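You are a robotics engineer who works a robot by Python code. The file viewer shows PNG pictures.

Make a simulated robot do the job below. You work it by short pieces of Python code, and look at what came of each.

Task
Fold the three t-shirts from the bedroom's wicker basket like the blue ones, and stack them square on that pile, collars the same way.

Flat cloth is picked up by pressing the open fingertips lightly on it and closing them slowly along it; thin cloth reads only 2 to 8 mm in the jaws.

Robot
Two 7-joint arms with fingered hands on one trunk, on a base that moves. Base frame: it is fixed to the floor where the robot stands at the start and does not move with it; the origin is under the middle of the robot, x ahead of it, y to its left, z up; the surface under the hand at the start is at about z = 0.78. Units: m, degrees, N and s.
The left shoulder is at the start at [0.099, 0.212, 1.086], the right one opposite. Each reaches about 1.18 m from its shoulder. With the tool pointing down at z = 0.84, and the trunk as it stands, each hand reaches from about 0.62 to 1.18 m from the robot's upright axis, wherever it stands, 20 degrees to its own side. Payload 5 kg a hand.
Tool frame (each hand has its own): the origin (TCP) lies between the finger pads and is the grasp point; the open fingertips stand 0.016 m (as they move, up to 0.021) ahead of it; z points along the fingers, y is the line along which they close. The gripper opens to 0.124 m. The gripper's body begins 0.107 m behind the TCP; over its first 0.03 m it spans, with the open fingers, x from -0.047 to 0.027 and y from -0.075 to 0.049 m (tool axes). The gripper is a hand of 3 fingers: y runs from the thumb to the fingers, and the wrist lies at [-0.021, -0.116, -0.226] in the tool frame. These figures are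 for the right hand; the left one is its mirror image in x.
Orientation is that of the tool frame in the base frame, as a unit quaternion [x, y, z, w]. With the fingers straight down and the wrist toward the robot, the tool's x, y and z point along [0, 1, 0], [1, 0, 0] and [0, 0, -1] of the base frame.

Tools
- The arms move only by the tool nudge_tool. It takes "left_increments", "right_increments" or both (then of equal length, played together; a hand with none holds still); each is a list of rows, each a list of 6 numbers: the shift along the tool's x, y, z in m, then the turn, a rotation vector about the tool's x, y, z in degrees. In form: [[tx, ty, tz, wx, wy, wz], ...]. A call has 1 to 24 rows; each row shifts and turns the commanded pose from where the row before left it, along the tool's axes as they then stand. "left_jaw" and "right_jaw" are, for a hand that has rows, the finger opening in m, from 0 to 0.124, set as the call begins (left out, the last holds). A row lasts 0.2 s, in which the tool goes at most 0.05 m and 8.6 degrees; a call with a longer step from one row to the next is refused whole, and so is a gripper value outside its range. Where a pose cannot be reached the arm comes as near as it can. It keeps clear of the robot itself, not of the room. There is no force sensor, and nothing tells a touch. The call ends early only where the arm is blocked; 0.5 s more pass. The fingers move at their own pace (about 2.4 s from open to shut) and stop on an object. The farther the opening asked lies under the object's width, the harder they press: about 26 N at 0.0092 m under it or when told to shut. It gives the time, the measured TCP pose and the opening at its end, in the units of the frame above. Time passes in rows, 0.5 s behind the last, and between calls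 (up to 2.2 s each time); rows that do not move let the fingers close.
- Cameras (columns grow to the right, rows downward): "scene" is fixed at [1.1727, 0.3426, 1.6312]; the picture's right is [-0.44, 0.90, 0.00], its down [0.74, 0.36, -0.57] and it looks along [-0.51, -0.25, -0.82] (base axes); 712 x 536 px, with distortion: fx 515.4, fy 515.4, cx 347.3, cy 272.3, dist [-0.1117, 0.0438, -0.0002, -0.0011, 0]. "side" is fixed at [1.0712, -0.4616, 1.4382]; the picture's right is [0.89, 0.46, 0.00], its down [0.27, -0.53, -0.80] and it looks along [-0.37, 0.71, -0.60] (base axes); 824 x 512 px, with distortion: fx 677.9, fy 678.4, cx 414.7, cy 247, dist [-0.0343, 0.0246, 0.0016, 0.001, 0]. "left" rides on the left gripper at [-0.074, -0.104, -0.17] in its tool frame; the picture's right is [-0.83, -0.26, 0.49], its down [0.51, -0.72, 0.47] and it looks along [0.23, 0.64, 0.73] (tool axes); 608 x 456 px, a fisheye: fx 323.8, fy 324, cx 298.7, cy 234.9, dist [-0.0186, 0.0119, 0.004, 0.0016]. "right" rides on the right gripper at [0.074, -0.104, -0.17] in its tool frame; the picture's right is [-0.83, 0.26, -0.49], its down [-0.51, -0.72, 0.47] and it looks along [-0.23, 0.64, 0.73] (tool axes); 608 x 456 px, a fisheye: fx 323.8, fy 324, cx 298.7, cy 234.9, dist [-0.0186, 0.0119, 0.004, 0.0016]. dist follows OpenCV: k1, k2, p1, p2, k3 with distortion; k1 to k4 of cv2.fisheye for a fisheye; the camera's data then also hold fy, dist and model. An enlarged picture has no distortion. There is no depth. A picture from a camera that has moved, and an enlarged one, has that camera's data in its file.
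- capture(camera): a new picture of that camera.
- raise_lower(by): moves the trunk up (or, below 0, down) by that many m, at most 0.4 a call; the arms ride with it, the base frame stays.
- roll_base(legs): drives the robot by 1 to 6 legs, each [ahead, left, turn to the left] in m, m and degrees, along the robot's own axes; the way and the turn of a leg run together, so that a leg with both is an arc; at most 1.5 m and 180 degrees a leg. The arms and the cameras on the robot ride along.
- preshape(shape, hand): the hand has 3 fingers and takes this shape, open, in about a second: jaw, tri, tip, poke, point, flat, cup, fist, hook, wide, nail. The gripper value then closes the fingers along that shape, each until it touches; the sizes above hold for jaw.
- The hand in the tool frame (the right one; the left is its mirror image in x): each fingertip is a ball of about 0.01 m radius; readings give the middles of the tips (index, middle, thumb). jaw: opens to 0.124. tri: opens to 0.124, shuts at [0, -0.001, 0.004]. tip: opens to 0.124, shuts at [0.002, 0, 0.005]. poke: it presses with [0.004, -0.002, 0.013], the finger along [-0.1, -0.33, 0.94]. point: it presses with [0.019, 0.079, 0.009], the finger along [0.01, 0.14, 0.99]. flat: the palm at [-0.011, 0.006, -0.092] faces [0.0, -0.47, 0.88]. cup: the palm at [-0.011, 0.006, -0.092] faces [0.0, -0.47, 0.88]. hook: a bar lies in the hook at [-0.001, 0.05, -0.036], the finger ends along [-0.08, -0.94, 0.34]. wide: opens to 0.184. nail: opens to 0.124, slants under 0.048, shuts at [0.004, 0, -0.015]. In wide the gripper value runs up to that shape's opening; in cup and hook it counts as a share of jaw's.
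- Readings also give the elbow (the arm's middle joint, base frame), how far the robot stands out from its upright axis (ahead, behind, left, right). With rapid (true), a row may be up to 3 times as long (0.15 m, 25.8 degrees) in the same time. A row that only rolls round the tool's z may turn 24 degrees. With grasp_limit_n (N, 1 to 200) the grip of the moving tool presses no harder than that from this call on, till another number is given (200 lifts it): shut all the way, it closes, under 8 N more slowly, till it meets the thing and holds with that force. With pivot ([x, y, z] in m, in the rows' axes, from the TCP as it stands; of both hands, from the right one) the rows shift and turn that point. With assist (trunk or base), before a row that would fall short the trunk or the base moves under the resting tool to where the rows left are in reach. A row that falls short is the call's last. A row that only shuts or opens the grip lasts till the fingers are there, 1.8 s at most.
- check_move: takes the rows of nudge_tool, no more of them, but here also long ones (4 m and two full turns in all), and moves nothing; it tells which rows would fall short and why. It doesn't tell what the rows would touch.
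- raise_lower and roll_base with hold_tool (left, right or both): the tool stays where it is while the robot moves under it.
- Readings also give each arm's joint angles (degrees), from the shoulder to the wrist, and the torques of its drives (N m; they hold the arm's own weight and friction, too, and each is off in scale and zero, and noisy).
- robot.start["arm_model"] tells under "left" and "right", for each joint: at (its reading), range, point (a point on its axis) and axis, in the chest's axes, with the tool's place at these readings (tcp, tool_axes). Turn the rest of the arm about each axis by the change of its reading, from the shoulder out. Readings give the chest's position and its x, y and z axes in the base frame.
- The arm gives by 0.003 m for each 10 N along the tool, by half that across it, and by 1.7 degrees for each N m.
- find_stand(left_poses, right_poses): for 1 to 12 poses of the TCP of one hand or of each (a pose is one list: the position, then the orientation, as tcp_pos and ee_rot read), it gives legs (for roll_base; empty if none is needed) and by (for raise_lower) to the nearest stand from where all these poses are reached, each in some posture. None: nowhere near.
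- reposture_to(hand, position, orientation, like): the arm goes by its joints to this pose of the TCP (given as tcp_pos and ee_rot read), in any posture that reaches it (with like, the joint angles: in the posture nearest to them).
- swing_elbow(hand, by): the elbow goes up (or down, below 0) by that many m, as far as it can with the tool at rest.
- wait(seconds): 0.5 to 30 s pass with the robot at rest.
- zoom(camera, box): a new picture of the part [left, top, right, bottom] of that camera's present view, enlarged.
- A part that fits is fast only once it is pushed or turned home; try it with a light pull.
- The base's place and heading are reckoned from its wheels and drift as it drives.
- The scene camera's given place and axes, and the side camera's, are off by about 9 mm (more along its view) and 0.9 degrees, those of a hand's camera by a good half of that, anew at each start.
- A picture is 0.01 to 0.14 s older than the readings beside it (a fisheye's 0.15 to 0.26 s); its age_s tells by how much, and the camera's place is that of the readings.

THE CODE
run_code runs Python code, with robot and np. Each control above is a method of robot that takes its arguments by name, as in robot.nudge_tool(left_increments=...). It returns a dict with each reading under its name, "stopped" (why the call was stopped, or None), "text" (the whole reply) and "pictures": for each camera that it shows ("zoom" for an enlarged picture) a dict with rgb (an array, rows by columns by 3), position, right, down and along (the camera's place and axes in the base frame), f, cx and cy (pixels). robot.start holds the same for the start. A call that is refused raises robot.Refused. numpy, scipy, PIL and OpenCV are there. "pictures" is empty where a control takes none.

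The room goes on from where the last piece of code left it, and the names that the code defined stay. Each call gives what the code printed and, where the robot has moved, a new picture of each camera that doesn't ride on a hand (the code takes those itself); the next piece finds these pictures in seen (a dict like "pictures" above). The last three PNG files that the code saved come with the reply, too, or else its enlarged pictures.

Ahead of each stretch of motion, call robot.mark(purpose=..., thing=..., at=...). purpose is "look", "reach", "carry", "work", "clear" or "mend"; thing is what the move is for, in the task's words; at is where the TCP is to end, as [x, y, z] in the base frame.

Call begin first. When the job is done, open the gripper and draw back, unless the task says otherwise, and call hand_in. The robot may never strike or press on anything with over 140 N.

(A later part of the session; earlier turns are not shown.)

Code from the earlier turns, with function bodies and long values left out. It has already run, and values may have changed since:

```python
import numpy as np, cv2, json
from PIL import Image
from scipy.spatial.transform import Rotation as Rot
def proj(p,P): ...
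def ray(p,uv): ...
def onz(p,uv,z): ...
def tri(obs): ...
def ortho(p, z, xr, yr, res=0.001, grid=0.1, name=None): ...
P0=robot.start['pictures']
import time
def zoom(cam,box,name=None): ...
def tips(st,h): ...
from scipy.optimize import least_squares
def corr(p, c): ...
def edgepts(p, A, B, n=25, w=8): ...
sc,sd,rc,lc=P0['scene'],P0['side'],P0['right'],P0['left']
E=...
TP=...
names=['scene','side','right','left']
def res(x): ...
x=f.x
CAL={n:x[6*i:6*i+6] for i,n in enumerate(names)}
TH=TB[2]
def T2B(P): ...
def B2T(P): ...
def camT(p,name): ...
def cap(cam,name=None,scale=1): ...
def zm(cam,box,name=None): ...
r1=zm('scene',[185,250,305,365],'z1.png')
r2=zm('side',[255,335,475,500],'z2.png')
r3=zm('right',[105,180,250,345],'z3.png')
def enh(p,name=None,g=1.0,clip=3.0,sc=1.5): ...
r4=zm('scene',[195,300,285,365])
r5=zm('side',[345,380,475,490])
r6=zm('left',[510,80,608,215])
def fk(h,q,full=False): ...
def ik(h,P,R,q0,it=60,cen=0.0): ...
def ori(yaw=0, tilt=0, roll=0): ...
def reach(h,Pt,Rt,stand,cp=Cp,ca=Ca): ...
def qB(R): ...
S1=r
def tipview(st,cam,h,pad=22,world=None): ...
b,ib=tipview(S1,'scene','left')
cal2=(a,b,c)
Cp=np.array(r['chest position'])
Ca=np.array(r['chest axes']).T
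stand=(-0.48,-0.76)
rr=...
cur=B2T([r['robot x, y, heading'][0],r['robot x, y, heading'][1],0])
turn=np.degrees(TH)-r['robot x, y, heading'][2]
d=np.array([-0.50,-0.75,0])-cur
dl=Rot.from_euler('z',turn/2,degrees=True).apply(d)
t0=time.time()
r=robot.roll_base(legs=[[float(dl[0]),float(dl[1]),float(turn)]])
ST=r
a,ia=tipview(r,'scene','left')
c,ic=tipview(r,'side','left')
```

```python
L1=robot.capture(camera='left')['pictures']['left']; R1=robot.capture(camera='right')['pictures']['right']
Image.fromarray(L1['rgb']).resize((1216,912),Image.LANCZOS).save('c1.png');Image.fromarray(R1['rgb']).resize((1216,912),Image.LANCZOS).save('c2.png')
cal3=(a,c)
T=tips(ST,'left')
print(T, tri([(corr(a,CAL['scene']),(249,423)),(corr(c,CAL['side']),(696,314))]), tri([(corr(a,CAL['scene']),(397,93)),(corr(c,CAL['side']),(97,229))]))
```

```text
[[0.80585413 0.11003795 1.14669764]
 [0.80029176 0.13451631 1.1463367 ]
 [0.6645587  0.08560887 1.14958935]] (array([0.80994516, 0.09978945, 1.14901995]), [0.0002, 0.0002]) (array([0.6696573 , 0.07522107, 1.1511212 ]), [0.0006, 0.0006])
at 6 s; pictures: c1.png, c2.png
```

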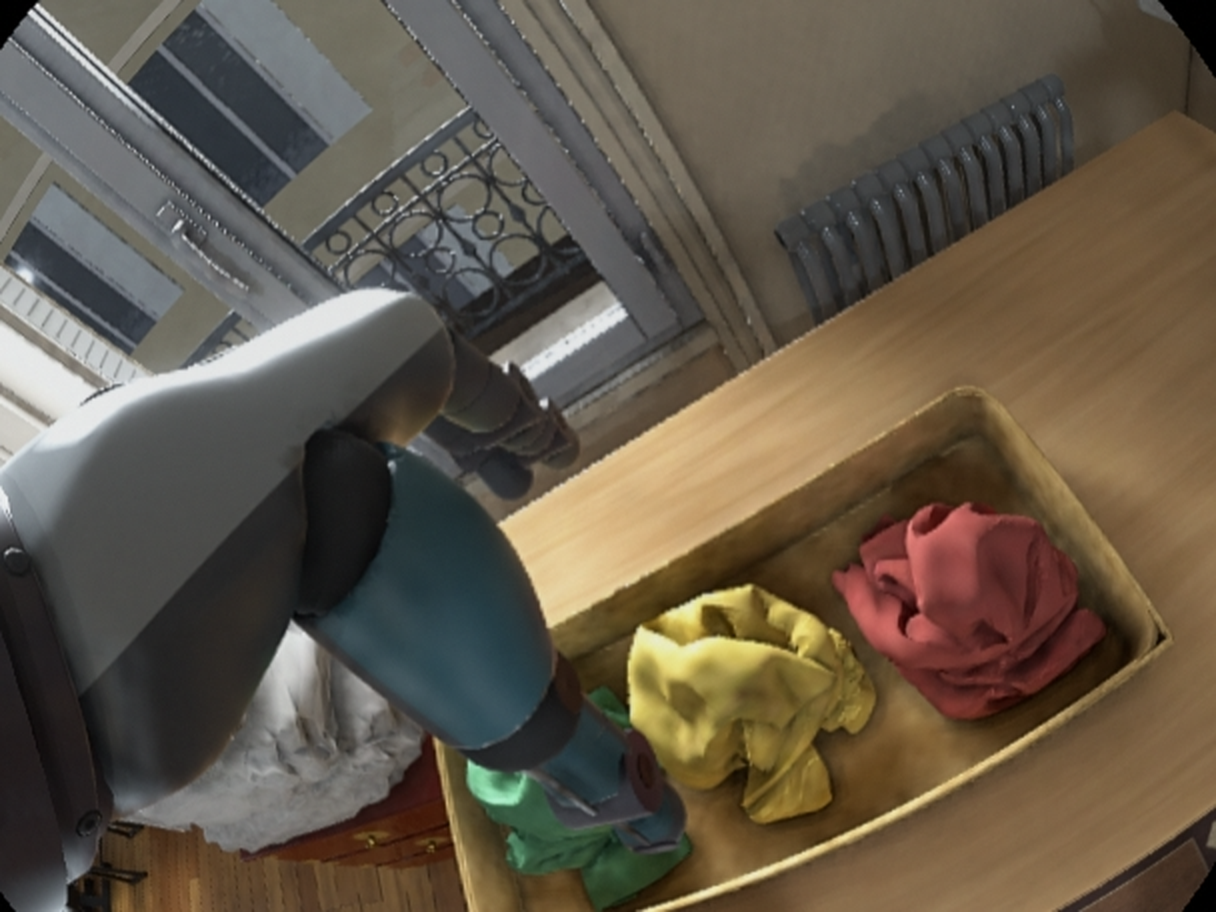

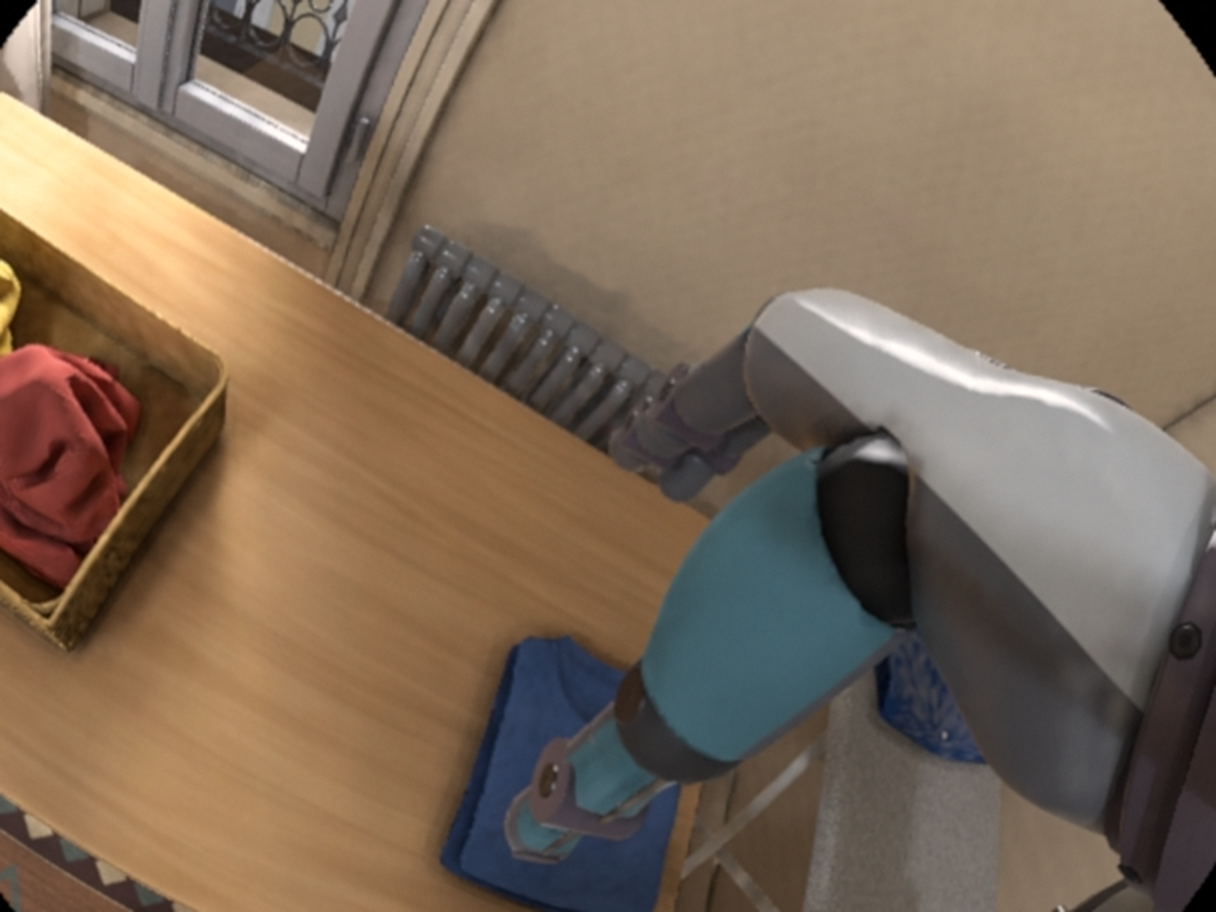

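```python
E2=[('left',L1,'far',edgepts(L1,(300,232),(380,182),5,6)),('left',L1,'far',edgepts(L1,(420,158),(580,60),8,7)),('left',L1,'right',edgepts(L1,(592,58),(605,65),3,4)),('left',L1,'near',edgepts(L1,(545,450),(600,412),4,6)),
    ('right',R1,'far',edgepts(R1,(25,60),(290,217),14,6)),('right',R1,'near',edgepts(R1,(5,398),(100,450),6,6)),('right',R1,'right',edgepts(R1,(349,398),(339,450),4,5))]
TP1=TP+[('scene',cal2[0],tips(S1,'right'),[(259,426),(188,405),(533,131)]),('scene',cal2[1],tips(S1,'left')[:2],[(277,417),(360,451)]),('side',cal2[2],tips(S1,'right')[1:],[(644,387),(97,129)])]
TP2=[('scene',cal3[0],tips(ST,'left')[[0,2]],[(249,423),(399,93)]),('side',cal3[1],tips(ST,'left')[[0,2]],[(696,314),(97,230)])]
RB=np.array(ST['robot x, y, heading'][:2]+[0])
def drift(d):
    Rd=Rot.from_euler('z',d[2]); return Rd, RB+np.array([d[0],d[1],0])-Rd.apply(RB)
def movecam(p,Rd,td):
    q=dict(p); q['position']=Rd.apply(p['position'])+td
    for k in('right','down','along'): q[k]=Rd.apply(p[k])
    return q
def res2(x):
    C={n:x[6*i:6*i+6] for i,n in enumerate(names)}; x0,y0,th,D,Ln,z=x[24:30]; Rd,td=drift(x[30:33])
    ea=np.array([np.cos(th),np.sin(th),0]); eb=np.array([np.sin(th),-np.cos(th),0]); O=np.array([x0,y0,z]); r=[]
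    for k,EE in enumerate((E,E2)):
      for c,p,e,pts in EE:
        q=corr(p,C[c]); q=movecam(q,Rd,td) if k else q
        Pw=onz(q,pts,z)-O; a=Pw@ea;b=Pw@eb
        r+=list({'near':a,'far':a-D,'left':b,'right':b-Ln}[e]/0.003)
    for k,TT in enumerate((TP1,TP2)):
      for c,p,T,uv in TT:
        T=Rd.apply(T)+td if k else T
        q=corr(p,C[c]); d=ray(q,uv); v=T-q['position']; r+=list(np.cross(d,v).ravel()/0.001)
    X,e=tri([(corr(sc,C['scene']),(203,225)),(corr(sd,C['side']),(211,463)),(corr(rc,C['right']),(249,362)),(movecam(corr(L1,C['left']),Rd,td),(584,320)),(movecam(corr(R1,C['right']),Rd,td),(26,314))])
    for q,uv in [(corr(sc,C['scene']),(203,225)),(corr(sd,C['side']),(211,463)),(corr(rc,C['right']),(249,362)),(movecam(corr(L1,C['left']),Rd,td),(584,320)),(movecam(corr(R1,C['right']),Rd,td),(26,314))]:
        r+=list(np.cross(ray(q,uv)[0],X-q['position'])/0.002)
    for n in names:
        s=1 if n in('scene','side') else 0.55
        r+=list(C[n][:3]/(s*np.array([.004,.004,.008])))+list(C[n][3:]/(s*np.radians(0.55)))
    r.append((z-0.78)/0.005)
    return np.array(r)
f=least_squares(res2,np.r_[x,0,0,0],loss='soft_l1',x_scale=0.01); x2=f.x
CAL={n:x2[6*i:6*i+6] for i,n in enumerate(names)}
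for n in names: print(n,(CAL[n][:3]*1000).round(1),np.degrees(CAL[n][3:]).round(2))
print(x2[24:].round(4),np.degrees(x2[[26,32]]),np.abs(f.fun).max(),np.sqrt(np.mean(f.fun**2)))
TB=x2[24:30]; TH=TB[2]; OW=np.array([TB[0],TB[1],0.]); RW=Rot.from_euler('z',TH); Rd,td=drift(x2[30:33])
# reckoned base frame -> table frame
RT=Rd.inv()*RW; O=Rd.inv().apply(OW-td)
def camT(p,name,old=False):
    q=corr(p,CAL[name]); R_,O_=(RW,OW) if (name in('scene','side') or old) else (RT,O)
    q['position']=R_.inv().apply(q['position']-O_)
    for k in('right','down','along'): q[k]=R_.inv().apply(q[k])
    return q
for h in('left','right'): print(h,B2T(ST[h+'_tcp_pos']),B2T(ST[h+'_elbow']))
print('robot',B2T(RB))
R1T=camT(R1,'right')
for z in (0.8,0.9): print(z,'board',onz(R1T,[(415,345),(403,455),(498,390),(498,440)],z).round(2).tolist(),'blue thing',onz(R1T,[(440,360),(490,381)],z).round(2).tolist(), 'old',onz(camT(rc,'right',True),[(515,410),(532,455)],z).round(2).tolist())
ortho(R1T,0.78,(-0.1,0.7),(-1.6,-0.4),0.001,name='o1.png');
```

```text
scene [ 6.9 -7.2 11.9] [-0.3  -0.08 -0.17]
side [ 5.3 -0.1 -7.5] [-0.48  0.09  0.28]
right [-1.8 -2.4 -0.6] [-0.08  0.5   0.  ]
left [ 0.5 -0.  -5.7] [ 0.02  0.38 -0.04]
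[ 4.2450e-01  4.0700e-01  2.3670e-01  6.1110e-01  1.2378e+00  7.7930e-01
  3.2000e-03 -8.6000e-03 -7.0000e-04] [13.56016619 -0.03778796] 5.530728869083974 0.6395985757401301
left [ 0.23128755 -0.37858705  1.1516    ] [-0.11427168 -0.21259054  1.0262    ]
right [ 0.20405905 -0.90926053  1.1585    ] [-0.03861381 -1.22516123  1.0793    ]
robot [-0.50153081 -0.74640622  0.        ]
0.8 board [[0.45, -1.4, 0.8], [0.17, -1.41, 0.8], [0.44, -1.85, 0.8], [0.26, -1.86, 0.8]] blue thing [[0.44, -1.5, 0.8], [0.45, -1.79, 0.8]] old [[0.07, -1.45, 0.8], [-0.09, -1.55, 0.8]]
0.9 board [[0.39, -1.29, 0.9], [0.16, -1.3, 0.9], [0.37, -1.66, 0.9], [0.23, -1.67, 0.9]] blue thing [[0.38, -1.38, 0.9], [0.39, -1.61, 0.9]] old [[0.06, -1.22, 0.9], [-0.05, -1.3, 0.9]]
at 6 s; pictures: o1.png
```

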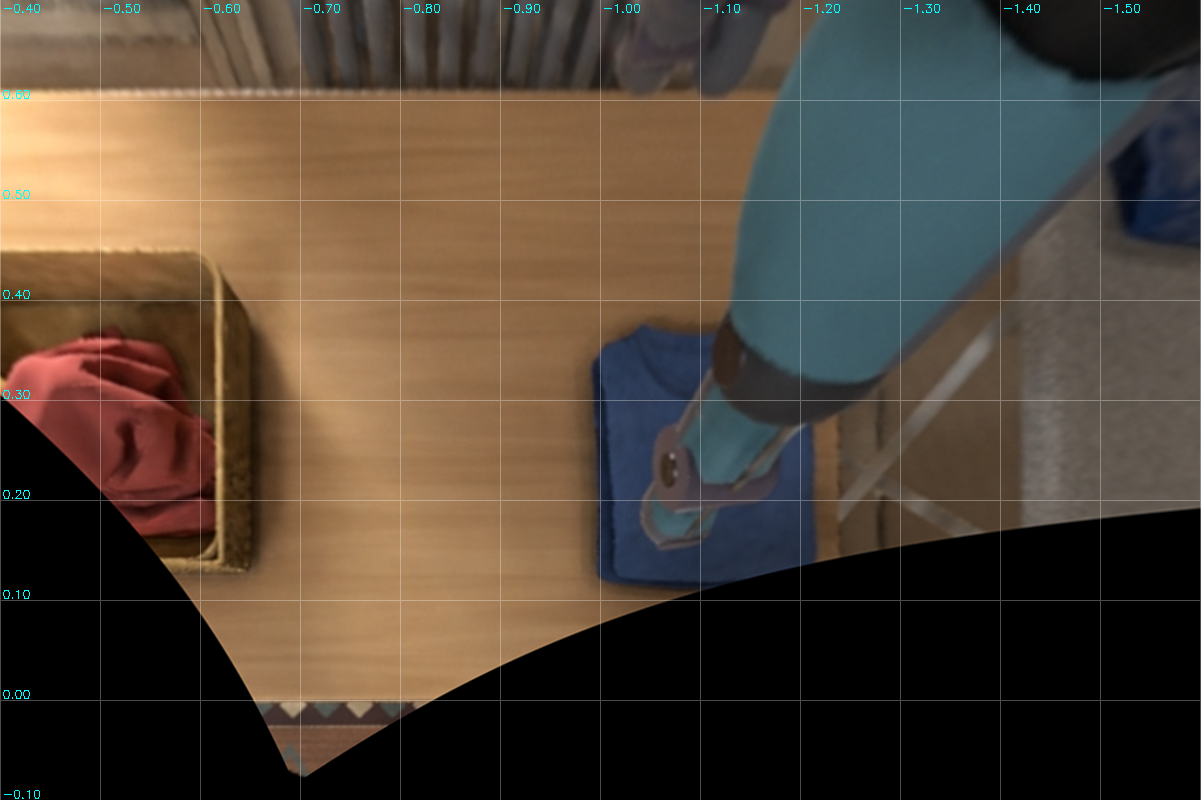

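```python
q1=zm('right',[400,290,520,410],'z1.png')
q2=zm('right',[210,300,360,456]); enh(q2,'z2.png',sc=1.6)
q3=zm('left',[400,230,570,380]); enh(q3,'z3.png',sc=1.6);
```

```text
at 6 s; pictures: z1.png, z2.png, z3.png
```

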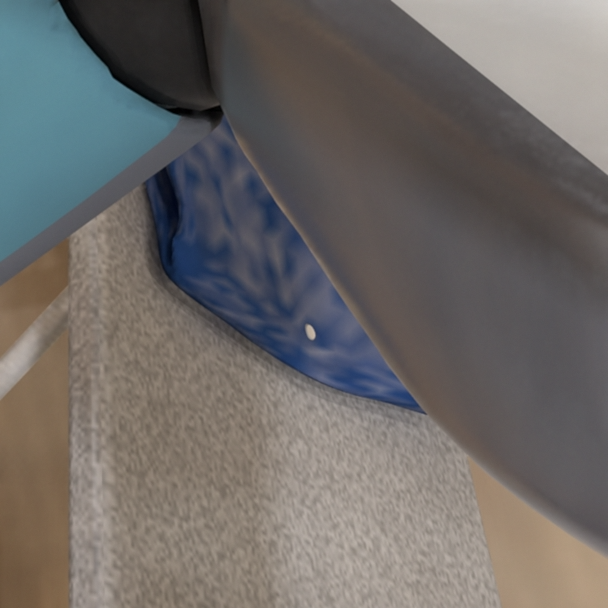

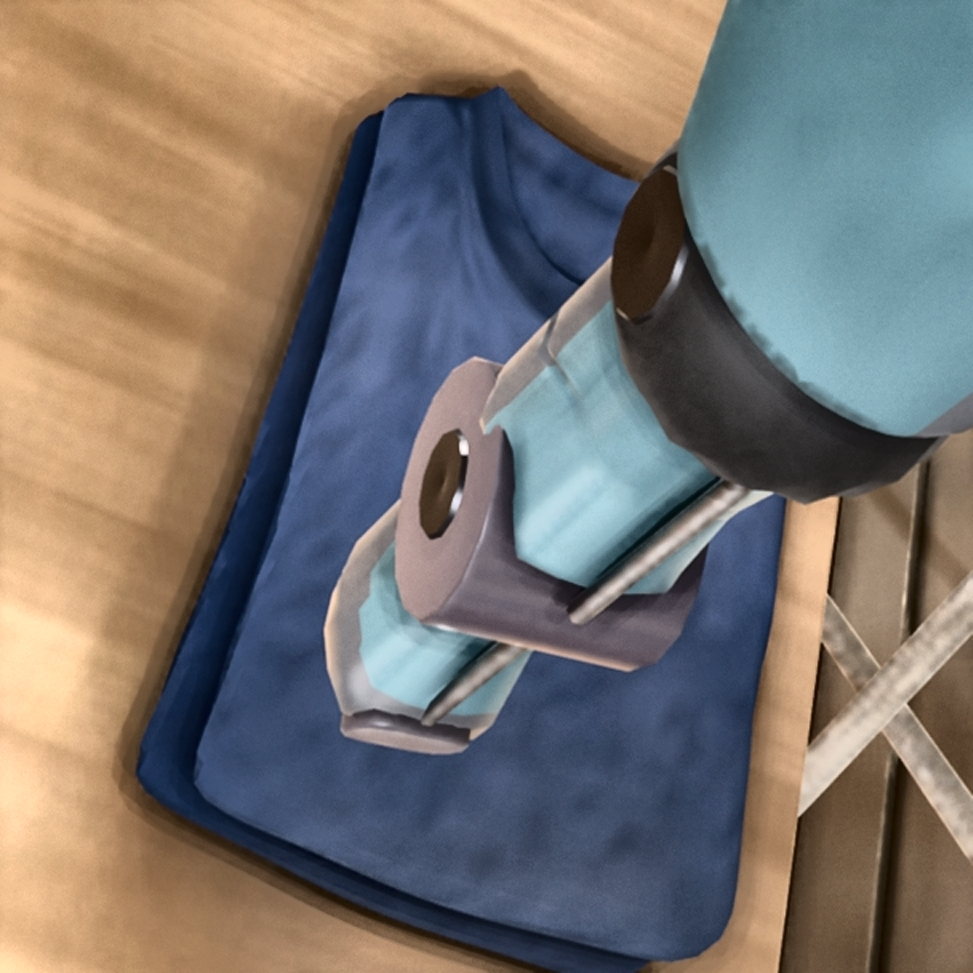

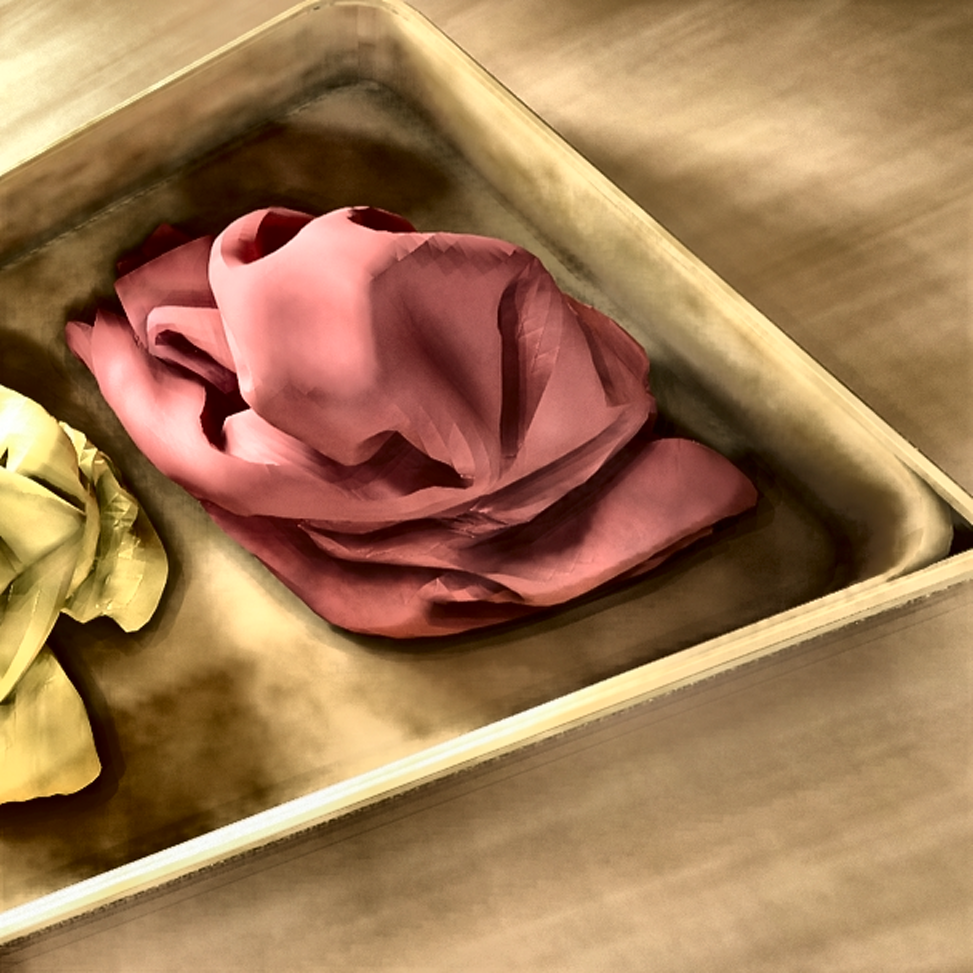

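```python
from scipy.interpolate import PchipInterpolator, CubicSpline
from scipy.spatial.transform import Slerp, RotationSpline
CMD={}
def pose(h,st=None):
    st=st or ST; return B2T(st[h+'_tcp_pos']), RT.inv()*Rot.from_quat(st[h+'_ee_rot'])
def sync(h=None):
    for k in ([h] if h else ['left','right']): CMD[k]=pose(k)
sync()
def curve(h,wps,start=None):
    # wps: list of (pos or None, Rot or None); returns f(s) for s in [0,n]
    p0,R0=start or CMD[h]; P=[np.array(p0)];R=[R0]
    for p,r_ in wps:
        P.append(np.array(p,float) if p is not None else P[-1]); R.append(r_ if r_ is not None else R[-1])
    return np.array(P),Rot.concatenate(R)
def plan(left=None,right=None,v=0.04,w=7.5,ease=True,vs=None):
    W={h:curve(h,x) for h,x in (('left',left),('right',right)) if x}
    n=len(next(iter(W.values()))[0]); assert all(len(P)==n for P,_ in W.values())
    vs=vs or [v]*(n-1); seg=np.zeros(n-1)
    for P,R in W.values():
        seg=np.maximum(seg,np.maximum(np.linalg.norm(np.diff(P,axis=0),axis=1)/np.array(vs),np.degrees((R[:-1].inv()*R[1:]).magnitude())/w))
    seg=np.maximum(seg,0.3); s=np.r_[0,np.cumsum(seg)]
    N=max(1,int(np.ceil(s[-1]+(1.5 if ease else 0))))
    while True:
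        wt=np.ones(N)
        if ease and N>=3: wt[0]=0.5; wt[-1]=0.4
        if ease and N>=6: wt[1]=0.85; wt[-2]=0.75
        u=np.r_[0,np.cumsum(wt)]/wt.sum()*s[-1]; u[-1]=s[-1]; out={}; ok=True
        for h,(P,R) in W.items():
            Pp=PchipInterpolator(s,P)(u); Rp=Slerp(s,R)(u); out[h]=(Pp,Rp)
            if np.linalg.norm(np.diff(Pp,axis=0),axis=1).max()>0.049 or np.degrees((Rp[:-1].inv()*Rp[1:]).magnitude()).max()>8.5: ok=False
        if ok: return out
        N+=1
def rows(Pp,Rp):
    return np.hstack([Rp[:-1].inv().apply(np.diff(Pp,axis=0)),(Rp[:-1].inv()*Rp[1:]).as_rotvec(degrees=True)]).tolist()
def brief(r=None):
    r=r or ST; s='t=%.1f stop=%s'%(r['t'],r['stopped'])
    for h in('left','right'):
        p,R=pose(h,r); s+='\n %s p=%s err=%s %.1fdeg open=%.4f q=%s el=%s'%(h,p.round(4),((p-CMD[h][0])*1000).round(1),np.degrees((R*CMD[h][1].inv()).magnitude()),r[h+'_opening'],np.round(r[h+'_joint angles']).astype(int),B2T(r[h+'_elbow']).round(2))
    print(s)
def check(pl):
    kw={}
    for h,(Pp,Rp) in pl.items():
        idx=np.unique(np.round(np.linspace(0,len(Pp)-1,min(len(Pp),25))).astype(int)); kw[h+'_increments']=rows(Pp[idx],Rp[idx])
    c=robot.check_move(**kw); print('check:',c['text'][:700]); return c
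def run(pl,lj=None,rj=None,quiet=False,**kw0):
    global ST
    RW_={h:rows(*pl[h]) for h in pl}; N=len(next(iter(RW_.values()))); k=int(np.ceil(N/24)); cuts=np.round(np.linspace(0,N,k+1)).astype(int)
    for a,b in zip(cuts[:-1],cuts[1:]):
        kw=dict(kw0)
        for h,j in (('left',lj),('right',rj)):
            if h in RW_:
                kw[h+'_increments']=RW_[h][a:b]
                if j is not None and a==0: kw[h+'_jaw']=j
        ST=robot.nudge_tool(**kw)
        for h in pl: CMD[h]=(pl[h][0][b],pl[h][1][int(b)])
        if ST['stopped'] or any(np.linalg.norm(pose(h)[0]-CMD[h][0])>0.02 for h in pl):
            brief(); print(ST['text']); sync(); raise RuntimeError('stopped')
    if not quiet: brief()
    return ST
def go(left=None,right=None,lj=None,rj=None,v=0.04,w=7.5,vs=None,ease=True,quiet=False,**kw):
    return run(plan(left,right,v,w,ease,vs),lj,rj,quiet,**kw)
def grip(lj=None,rj=None,n=1,quiet=False,**kw):
    global ST
    if lj is not None: kw.update(left_increments=[[0]*6]*n,left_jaw=lj)
    if rj is not None: kw.update(right_increments=[[0]*6]*n,right_jaw=rj)
    ST=robot.nudge_tool(**kw)
    if not quiet: brief()
def mark(purpose,thing,at): robot.mark(purpose=purpose,thing=thing,at=[round(float(v),3) for v in T2B(at)])
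def epi(pa,uv,pb,poly):
    poly=np.array(poly,float); s=np.linspace(0,len(poly)-1,400); pts=np.stack([np.interp(s,np.arange(len(poly)),poly[:,k]) for k in (0,1)],1)
    da=ray(pa,uv)[0]; n=np.cross(da,pb['position']-pa['position']); i=np.abs(ray(pb,pts)@n).argmin()
    return tri([(pa,uv),(pb,pts[i])])
sil=np.array([(1088,912),(1050,680),(990,400),(930,240),(780,0)])/2
for uv in [(195,740),(330,695),(480,610),(545,530),(585,380),(640,220)]: print(uv,epi(r4,np.array(uv)/2,r5,sil))
print(robot.check_move(left_increments=[[0,0,0.1,0,0,0]])['text'])
```

```text
(195, 740) (array([ 0.351766  , -0.56972732,  0.79401159]), [0.0, 0.0])
(330, 695) (array([ 0.34546802, -0.55440172,  0.79989932]), [0.0, 0.0])
(480, 610) (array([ 0.33682116, -0.53704415,  0.8118758 ]), [0.0, 0.0])
(545, 530) (array([ 0.33138162, -0.52864851,  0.82480927]), [0.0, 0.0])
(585, 380) (array([ 0.322667  , -0.52292113,  0.84636277]), [0.0, 0.0])
(640, 220) (array([ 0.31066228, -0.51755278,  0.86351774]), [0.0, 0.0])
every row is in reach
left fingertips at the last pose, as now bent (base frame): [[0.806, 0.11, 1.047], [0.8, 0.134, 1.046], [0.664, 0.086, 1.049]]
at 6 s; pictures: scene, side
```

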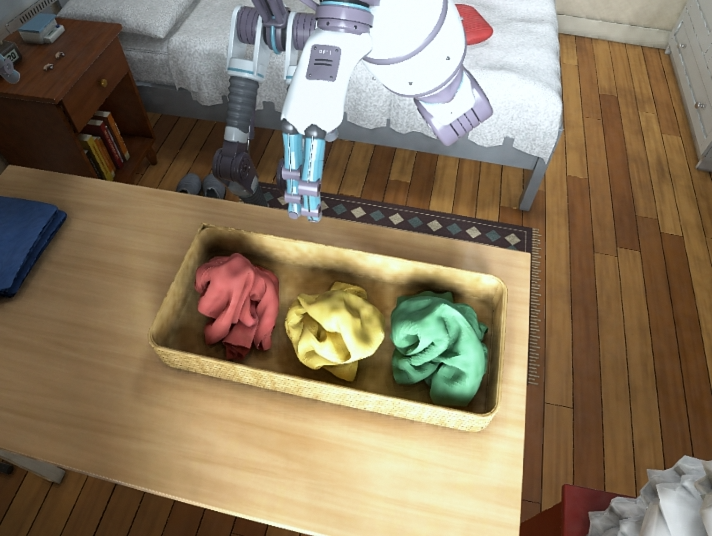

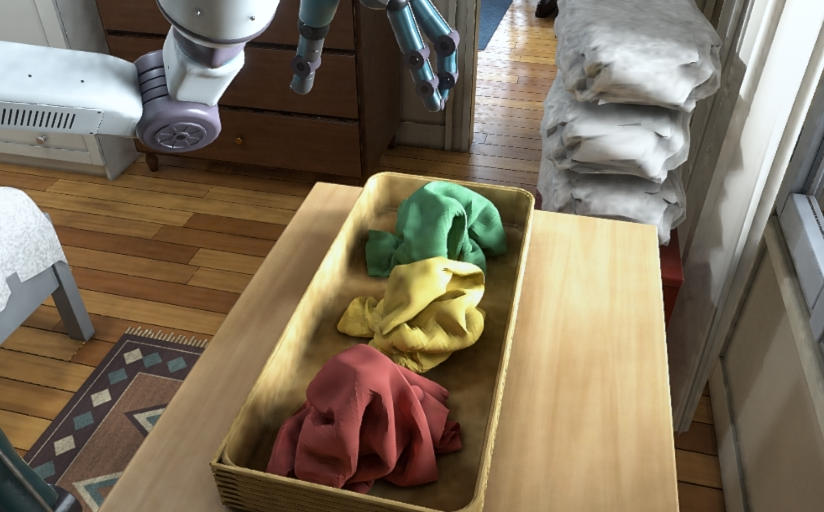

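```python
def cmask(rgb,col):
    hsv=cv2.cvtColor(cv2.GaussianBlur(rgb,(3,3),0),cv2.COLOR_RGB2HSV).astype(int); H,Sa,V=hsv[...,0],hsv[...,1],hsv[...,2]
    if col=='red': m=((H<6)|(H>168))&(Sa>45)
    elif col=='green': m=(H>45)&(H<88)&(Sa>40)
    elif col=='yellow': m=(H>=22)&(H<36)&(Sa>70)
    elif col=='blue': m=(H>100)&(H<125)&(Sa>80)
    return cv2.morphologyEx(m.astype(np.uint8),cv2.MORPH_CLOSE,np.ones((5,5),np.uint8))>0
def hull(views,col,lo,hi,res=0.004):
    ax=[np.arange(lo[k],hi[k],res) for k in range(3)]; G=np.stack(np.meshgrid(*ax,indexing='ij'),-1); Pn=G.reshape(-1,3); keep=np.ones(len(Pn),bool)
    for p in views:
        m=cmask(p['rgb'],col); uv=np.round(proj(p,Pn)).astype(int); ins=(uv[:,0]>=0)&(uv[:,1]>=0)&(uv[:,0]<m.shape[1])&(uv[:,1]<m.shape[0])
        k=np.ones(len(Pn),bool); k[ins]=m[uv[ins,1],uv[ins,0]]; keep&=k
    return ax,keep.reshape(G.shape[:3])
ax,K=hull([r1,r2,r3,r6,q3,R1T],'red',(0.15,-0.64,0.79),(0.39,-0.44,0.96),0.005)
Hm=np.where(K.any(2),ax[2][K.shape[2]-1-K[:,:,::-1].argmax(2)],0)
print('     ',ax[1][::-3].round(3))
for i in range(len(ax[0])-1,0,-3): print(ax[0][i].round(3),(Hm[i,::-3]*1000).round().astype(int))
```

```text
[-0.445 -0.46  -0.475 -0.49  -0.505 -0.52  -0.535 -0.55  -0.565 -0.58
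 -0.595 -0.61  -0.625 -0.64 ]
0.385 [0 0 0 0 0 0 0 0 0 0 0 0 0 0]
0.37 [0 0 0 0 0 0 0 0 0 0 0 0 0 0]
0.355 [  0   0   0   0 795 795   0   0   0   0   0   0   0   0]
0.34 [  0   0 800 815 820 815 815 820 815   0   0   0   0   0]
0.325 [  0 815 825 830 840 850 850 840 835 810   0   0   0   0]
0.31 [  0 825 840 850 860 870 865 860 855 850   0   0   0   0]
0.295 [  0 830 850 865 880 890 890 895 890 870 840   0   0   0]
0.28 [  0 935 925 875 895 910 910 910 900 885 860   0   0   0]
0.265 [  0 940 945 950 905 925 925 935 920 905 885 860   0   0]
0.25 [  0   0 920 925 940 950 935 930 925 905 895 860   0   0]
0.235 [  0   0 875 890 955 955 955 915 940 940 880 865 830   0]
0.22 [  0   0 860 955 955 955 955 895 915 920 910 855 835   0]
0.205 [  0   0 935 955 955 955 955 885 870 865 885 840   0   0]
0.19 [  0   0   0 955 955 955 955 955 845 845 865 830   0   0]
0.175 [  0   0   0 955 955 955 955 955 830 825 820 815   0   0]
0.16 [  0   0   0   0 955 955 955 955   0   0   0   0   0 955]
at 6 s; pictures: none, as the robot has not moved
```

```python
G=np.array([0.272,-0.545,0.888]); Rg=ori(-45)
pl=plan(left=[(G+[0,0.01,0.09],Rg),(G,Rg)],vs=[0.04,0.025]); check(pl)
up=[(G+[0,0,0.12],Rg),((0.25,-0.55,1.36),ori(-45,55))]
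check(plan(left=[(G+[0,0.01,0.09],Rg),(G,Rg)]+up))
```

```text
check: every row is in reach
left fingertips at the last pose, as now bent (base frame): [[0.869, -0.095, 0.884], [0.882, -0.073, 0.883], [0.752, -0.012, 0.886]]
check: every row is in reach
left fingertips at the last pose, as now bent (base frame): [[0.826, -0.09, 1.415], [0.84, -0.07, 1.415], [0.759, -0.039, 1.299]]
at 6 s; pictures: scene, side
```

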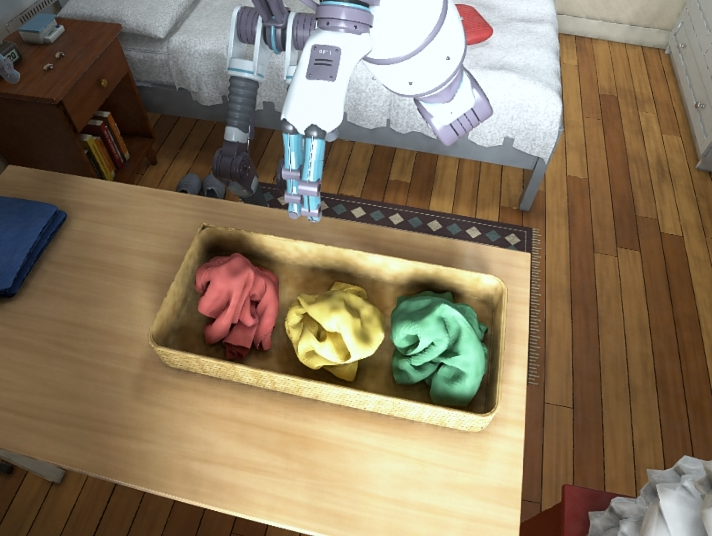

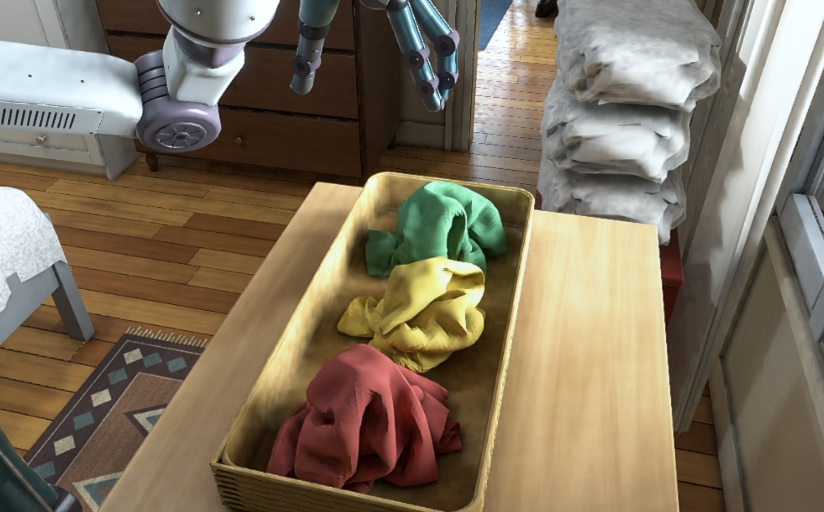

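```python
t0=time.time()
mark('reach','red t-shirt',G)
run(pl,lj=0.07); print(time.time()-t0)
grip(lj=0.0); print(time.time()-t0, ST['left_fingertips'])
zm('side',[255,250,495,500],'z1.png');
```

```text
t=9.2 stop=None
 left p=[ 0.2721 -0.5443  0.8874] err=[ 0.1  0.7 -0.6] 0.3deg open=0.0700 q=[ 72  40 -30 102  63 -80 -10] el=[-0.14 -0.24  0.94]
 right p=[ 0.2036 -0.9097  1.1587] err=[-0.5 -0.4  0.2] 0.0deg open=0.1237 q=[  98   36  -36  117   52 -115   50] el=[-0.04 -1.23  1.08]
7.759629726409912
t=10.7 stop=None
 left p=[ 0.272  -0.5443  0.8878] err=[-0.   0.7 -0.2] 0.3deg open=0.0395 q=[ 72  40 -30 102  63 -80 -10] el=[-0.14 -0.24  0.94]
 right p=[ 0.2035 -0.9095  1.1587] err=[-0.6 -0.3  0.2] 0.0deg open=0.1237 q=[  98   36  -36  117   52 -115   50] el=[-0.04 -1.23  1.08]
15.86518406867981 [[-0.0083, 0.0266, 0.0049], [0.0156, 0.0271, 0.005], [0.0004, -0.0325, 0.0036]]
at 11 s; pictures: scene, side, z1.png
```

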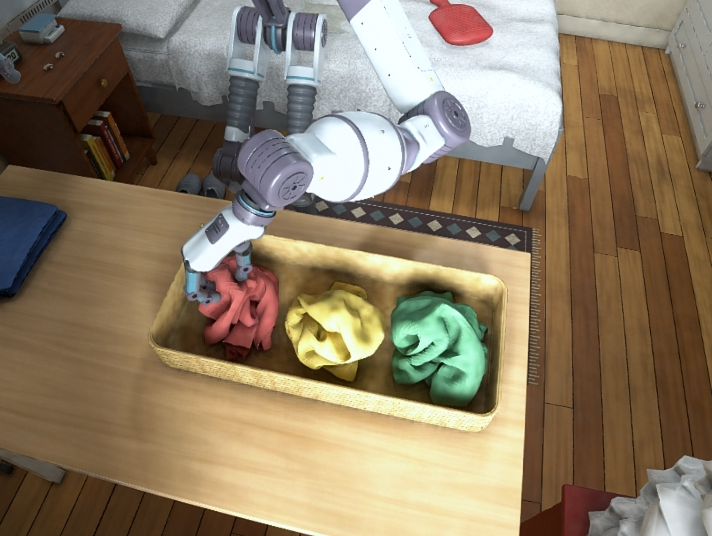

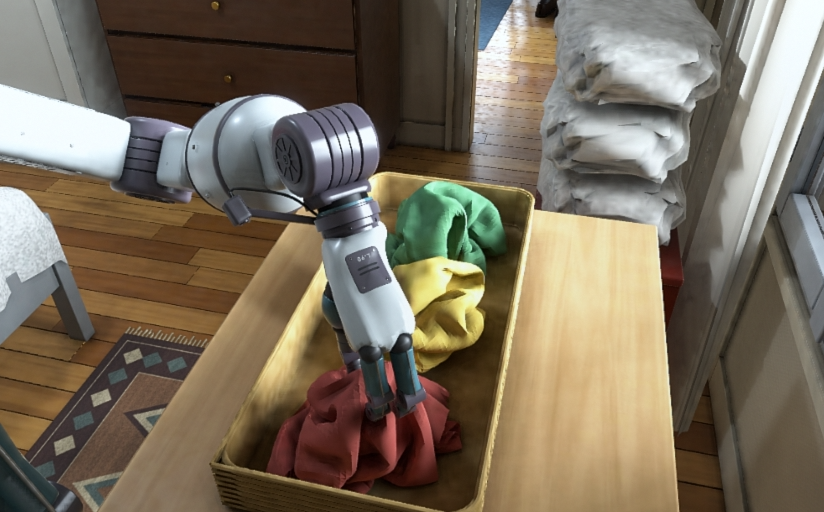

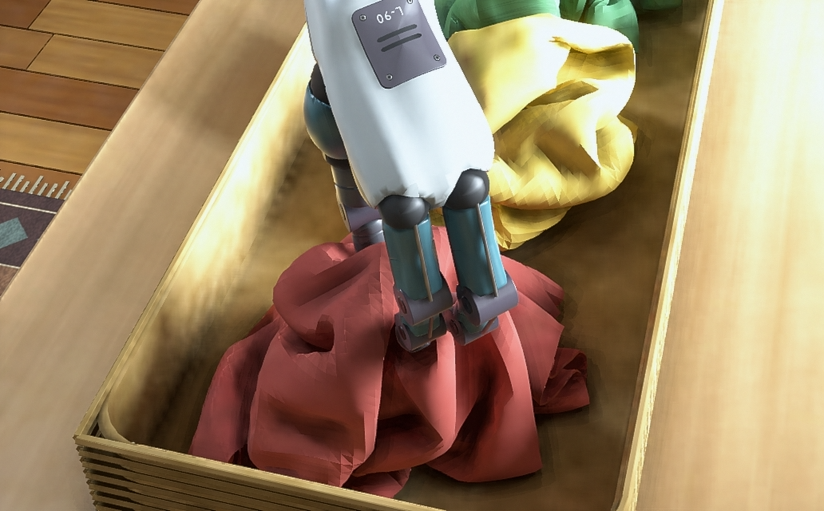

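```python
t0=time.time()
grip(lj=0.0,n=2); print(time.time()-t0, ST['left_fingertips'])
cap('left','z2.png',1.5)
zm('side',[285,330,485,500],'z1.png');
```

```text
t=13.3 stop=None
 left p=[ 0.272  -0.5443  0.8878] err=[-0.   0.7 -0.2] 0.3deg open=0.0000 q=[ 72  40 -30 102  63 -80 -10] el=[-0.14 -0.24  0.94]
 right p=[ 0.2035 -0.9095  1.1587] err=[-0.6 -0.3  0.2] 0.0deg open=0.1237 q=[  98   36  -36  117   52 -115   50] el=[-0.04 -1.23  1.08]
21.08387517929077 [[-0.0098, 0.0042, 0.0055], [0.0152, 0.0035, 0.0041], [0.0015, -0.0123, 0.0047]]
at 13 s; pictures: scene, side, z2.png, z1.png
```

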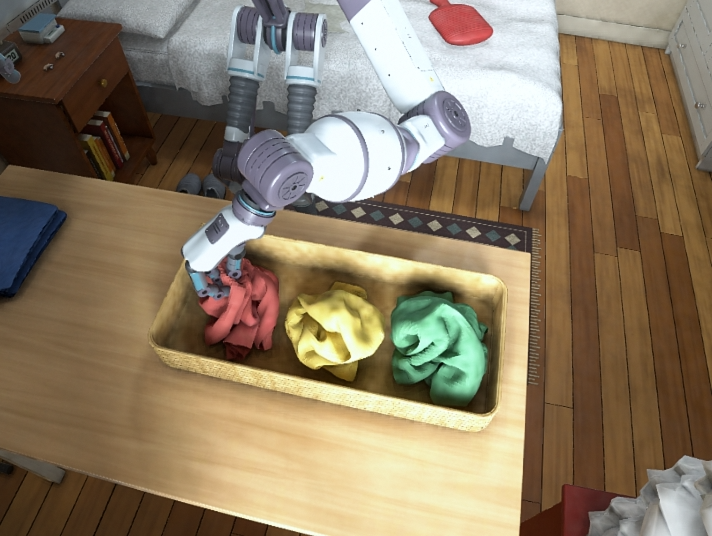

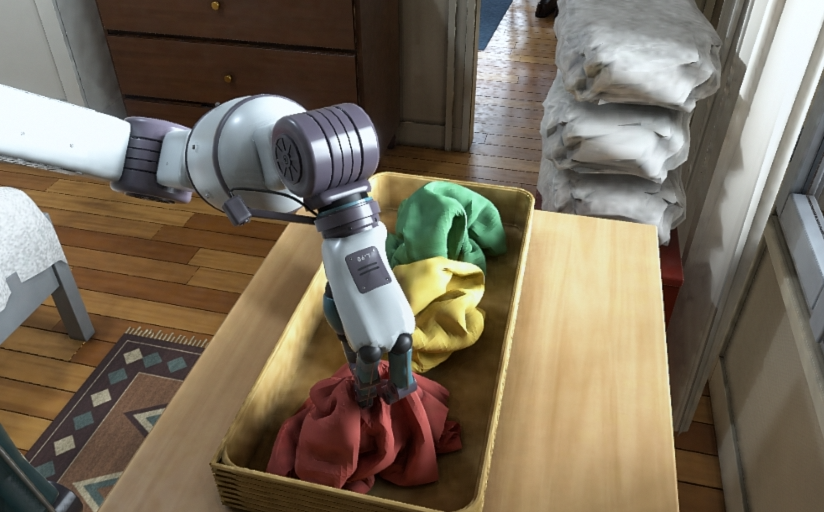

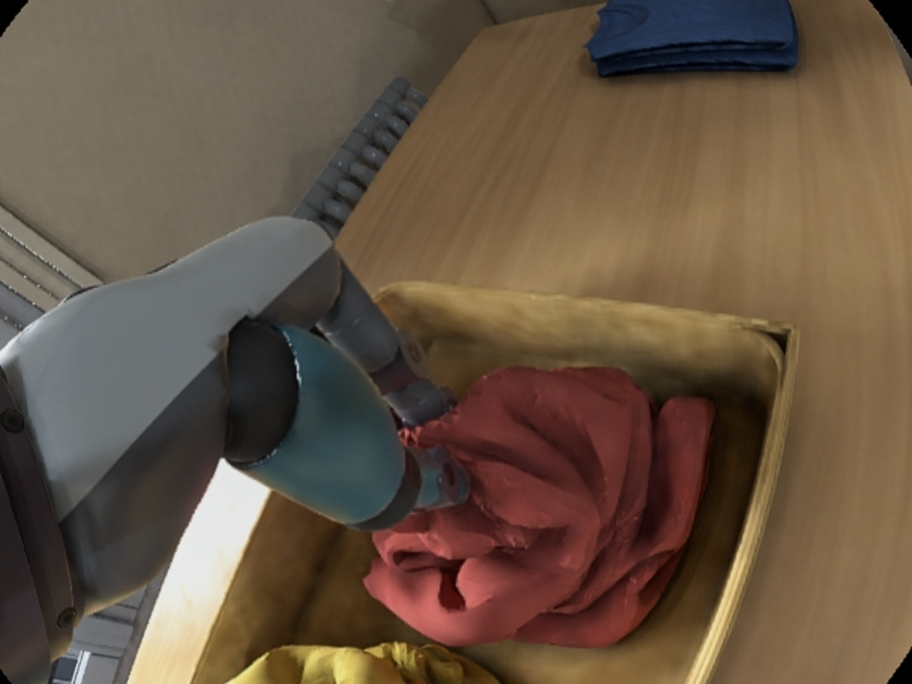

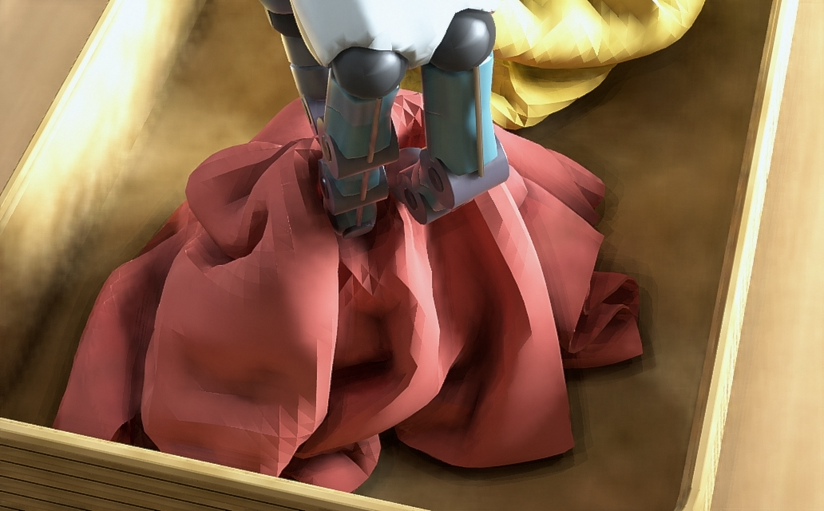

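```python
q4=zm('left',[380,0,545,70]); enh(q4,'z1.png',sc=2)
t0=time.time()
mark('carry','red t-shirt',(0.25,-0.55,1.36))
go(left=up,vs=[0.03,0.04]); print(time.time()-t0)
cap('right','z2.png',1.5);cap('left','z3.png',1.5);
```

```text
t=16.8 stop=None
 left p=[ 0.2496 -0.5499  1.3598] err=[-0.4  0.1 -0.2] 0.4deg open=0.0000 q=[ 84  36  -3 112  76 -64  -2] el=[-0.08 -0.26  1.  ]
 right p=[ 0.2037 -0.9096  1.1588] err=[-0.4 -0.3  0.3] 0.0deg open=0.1237 q=[  98   36  -36  117   52 -115   50] el=[-0.04 -1.23  1.08]
37.10205793380737
at 17 s; pictures: scene, side, z1.png, z2.png, z3.png
```

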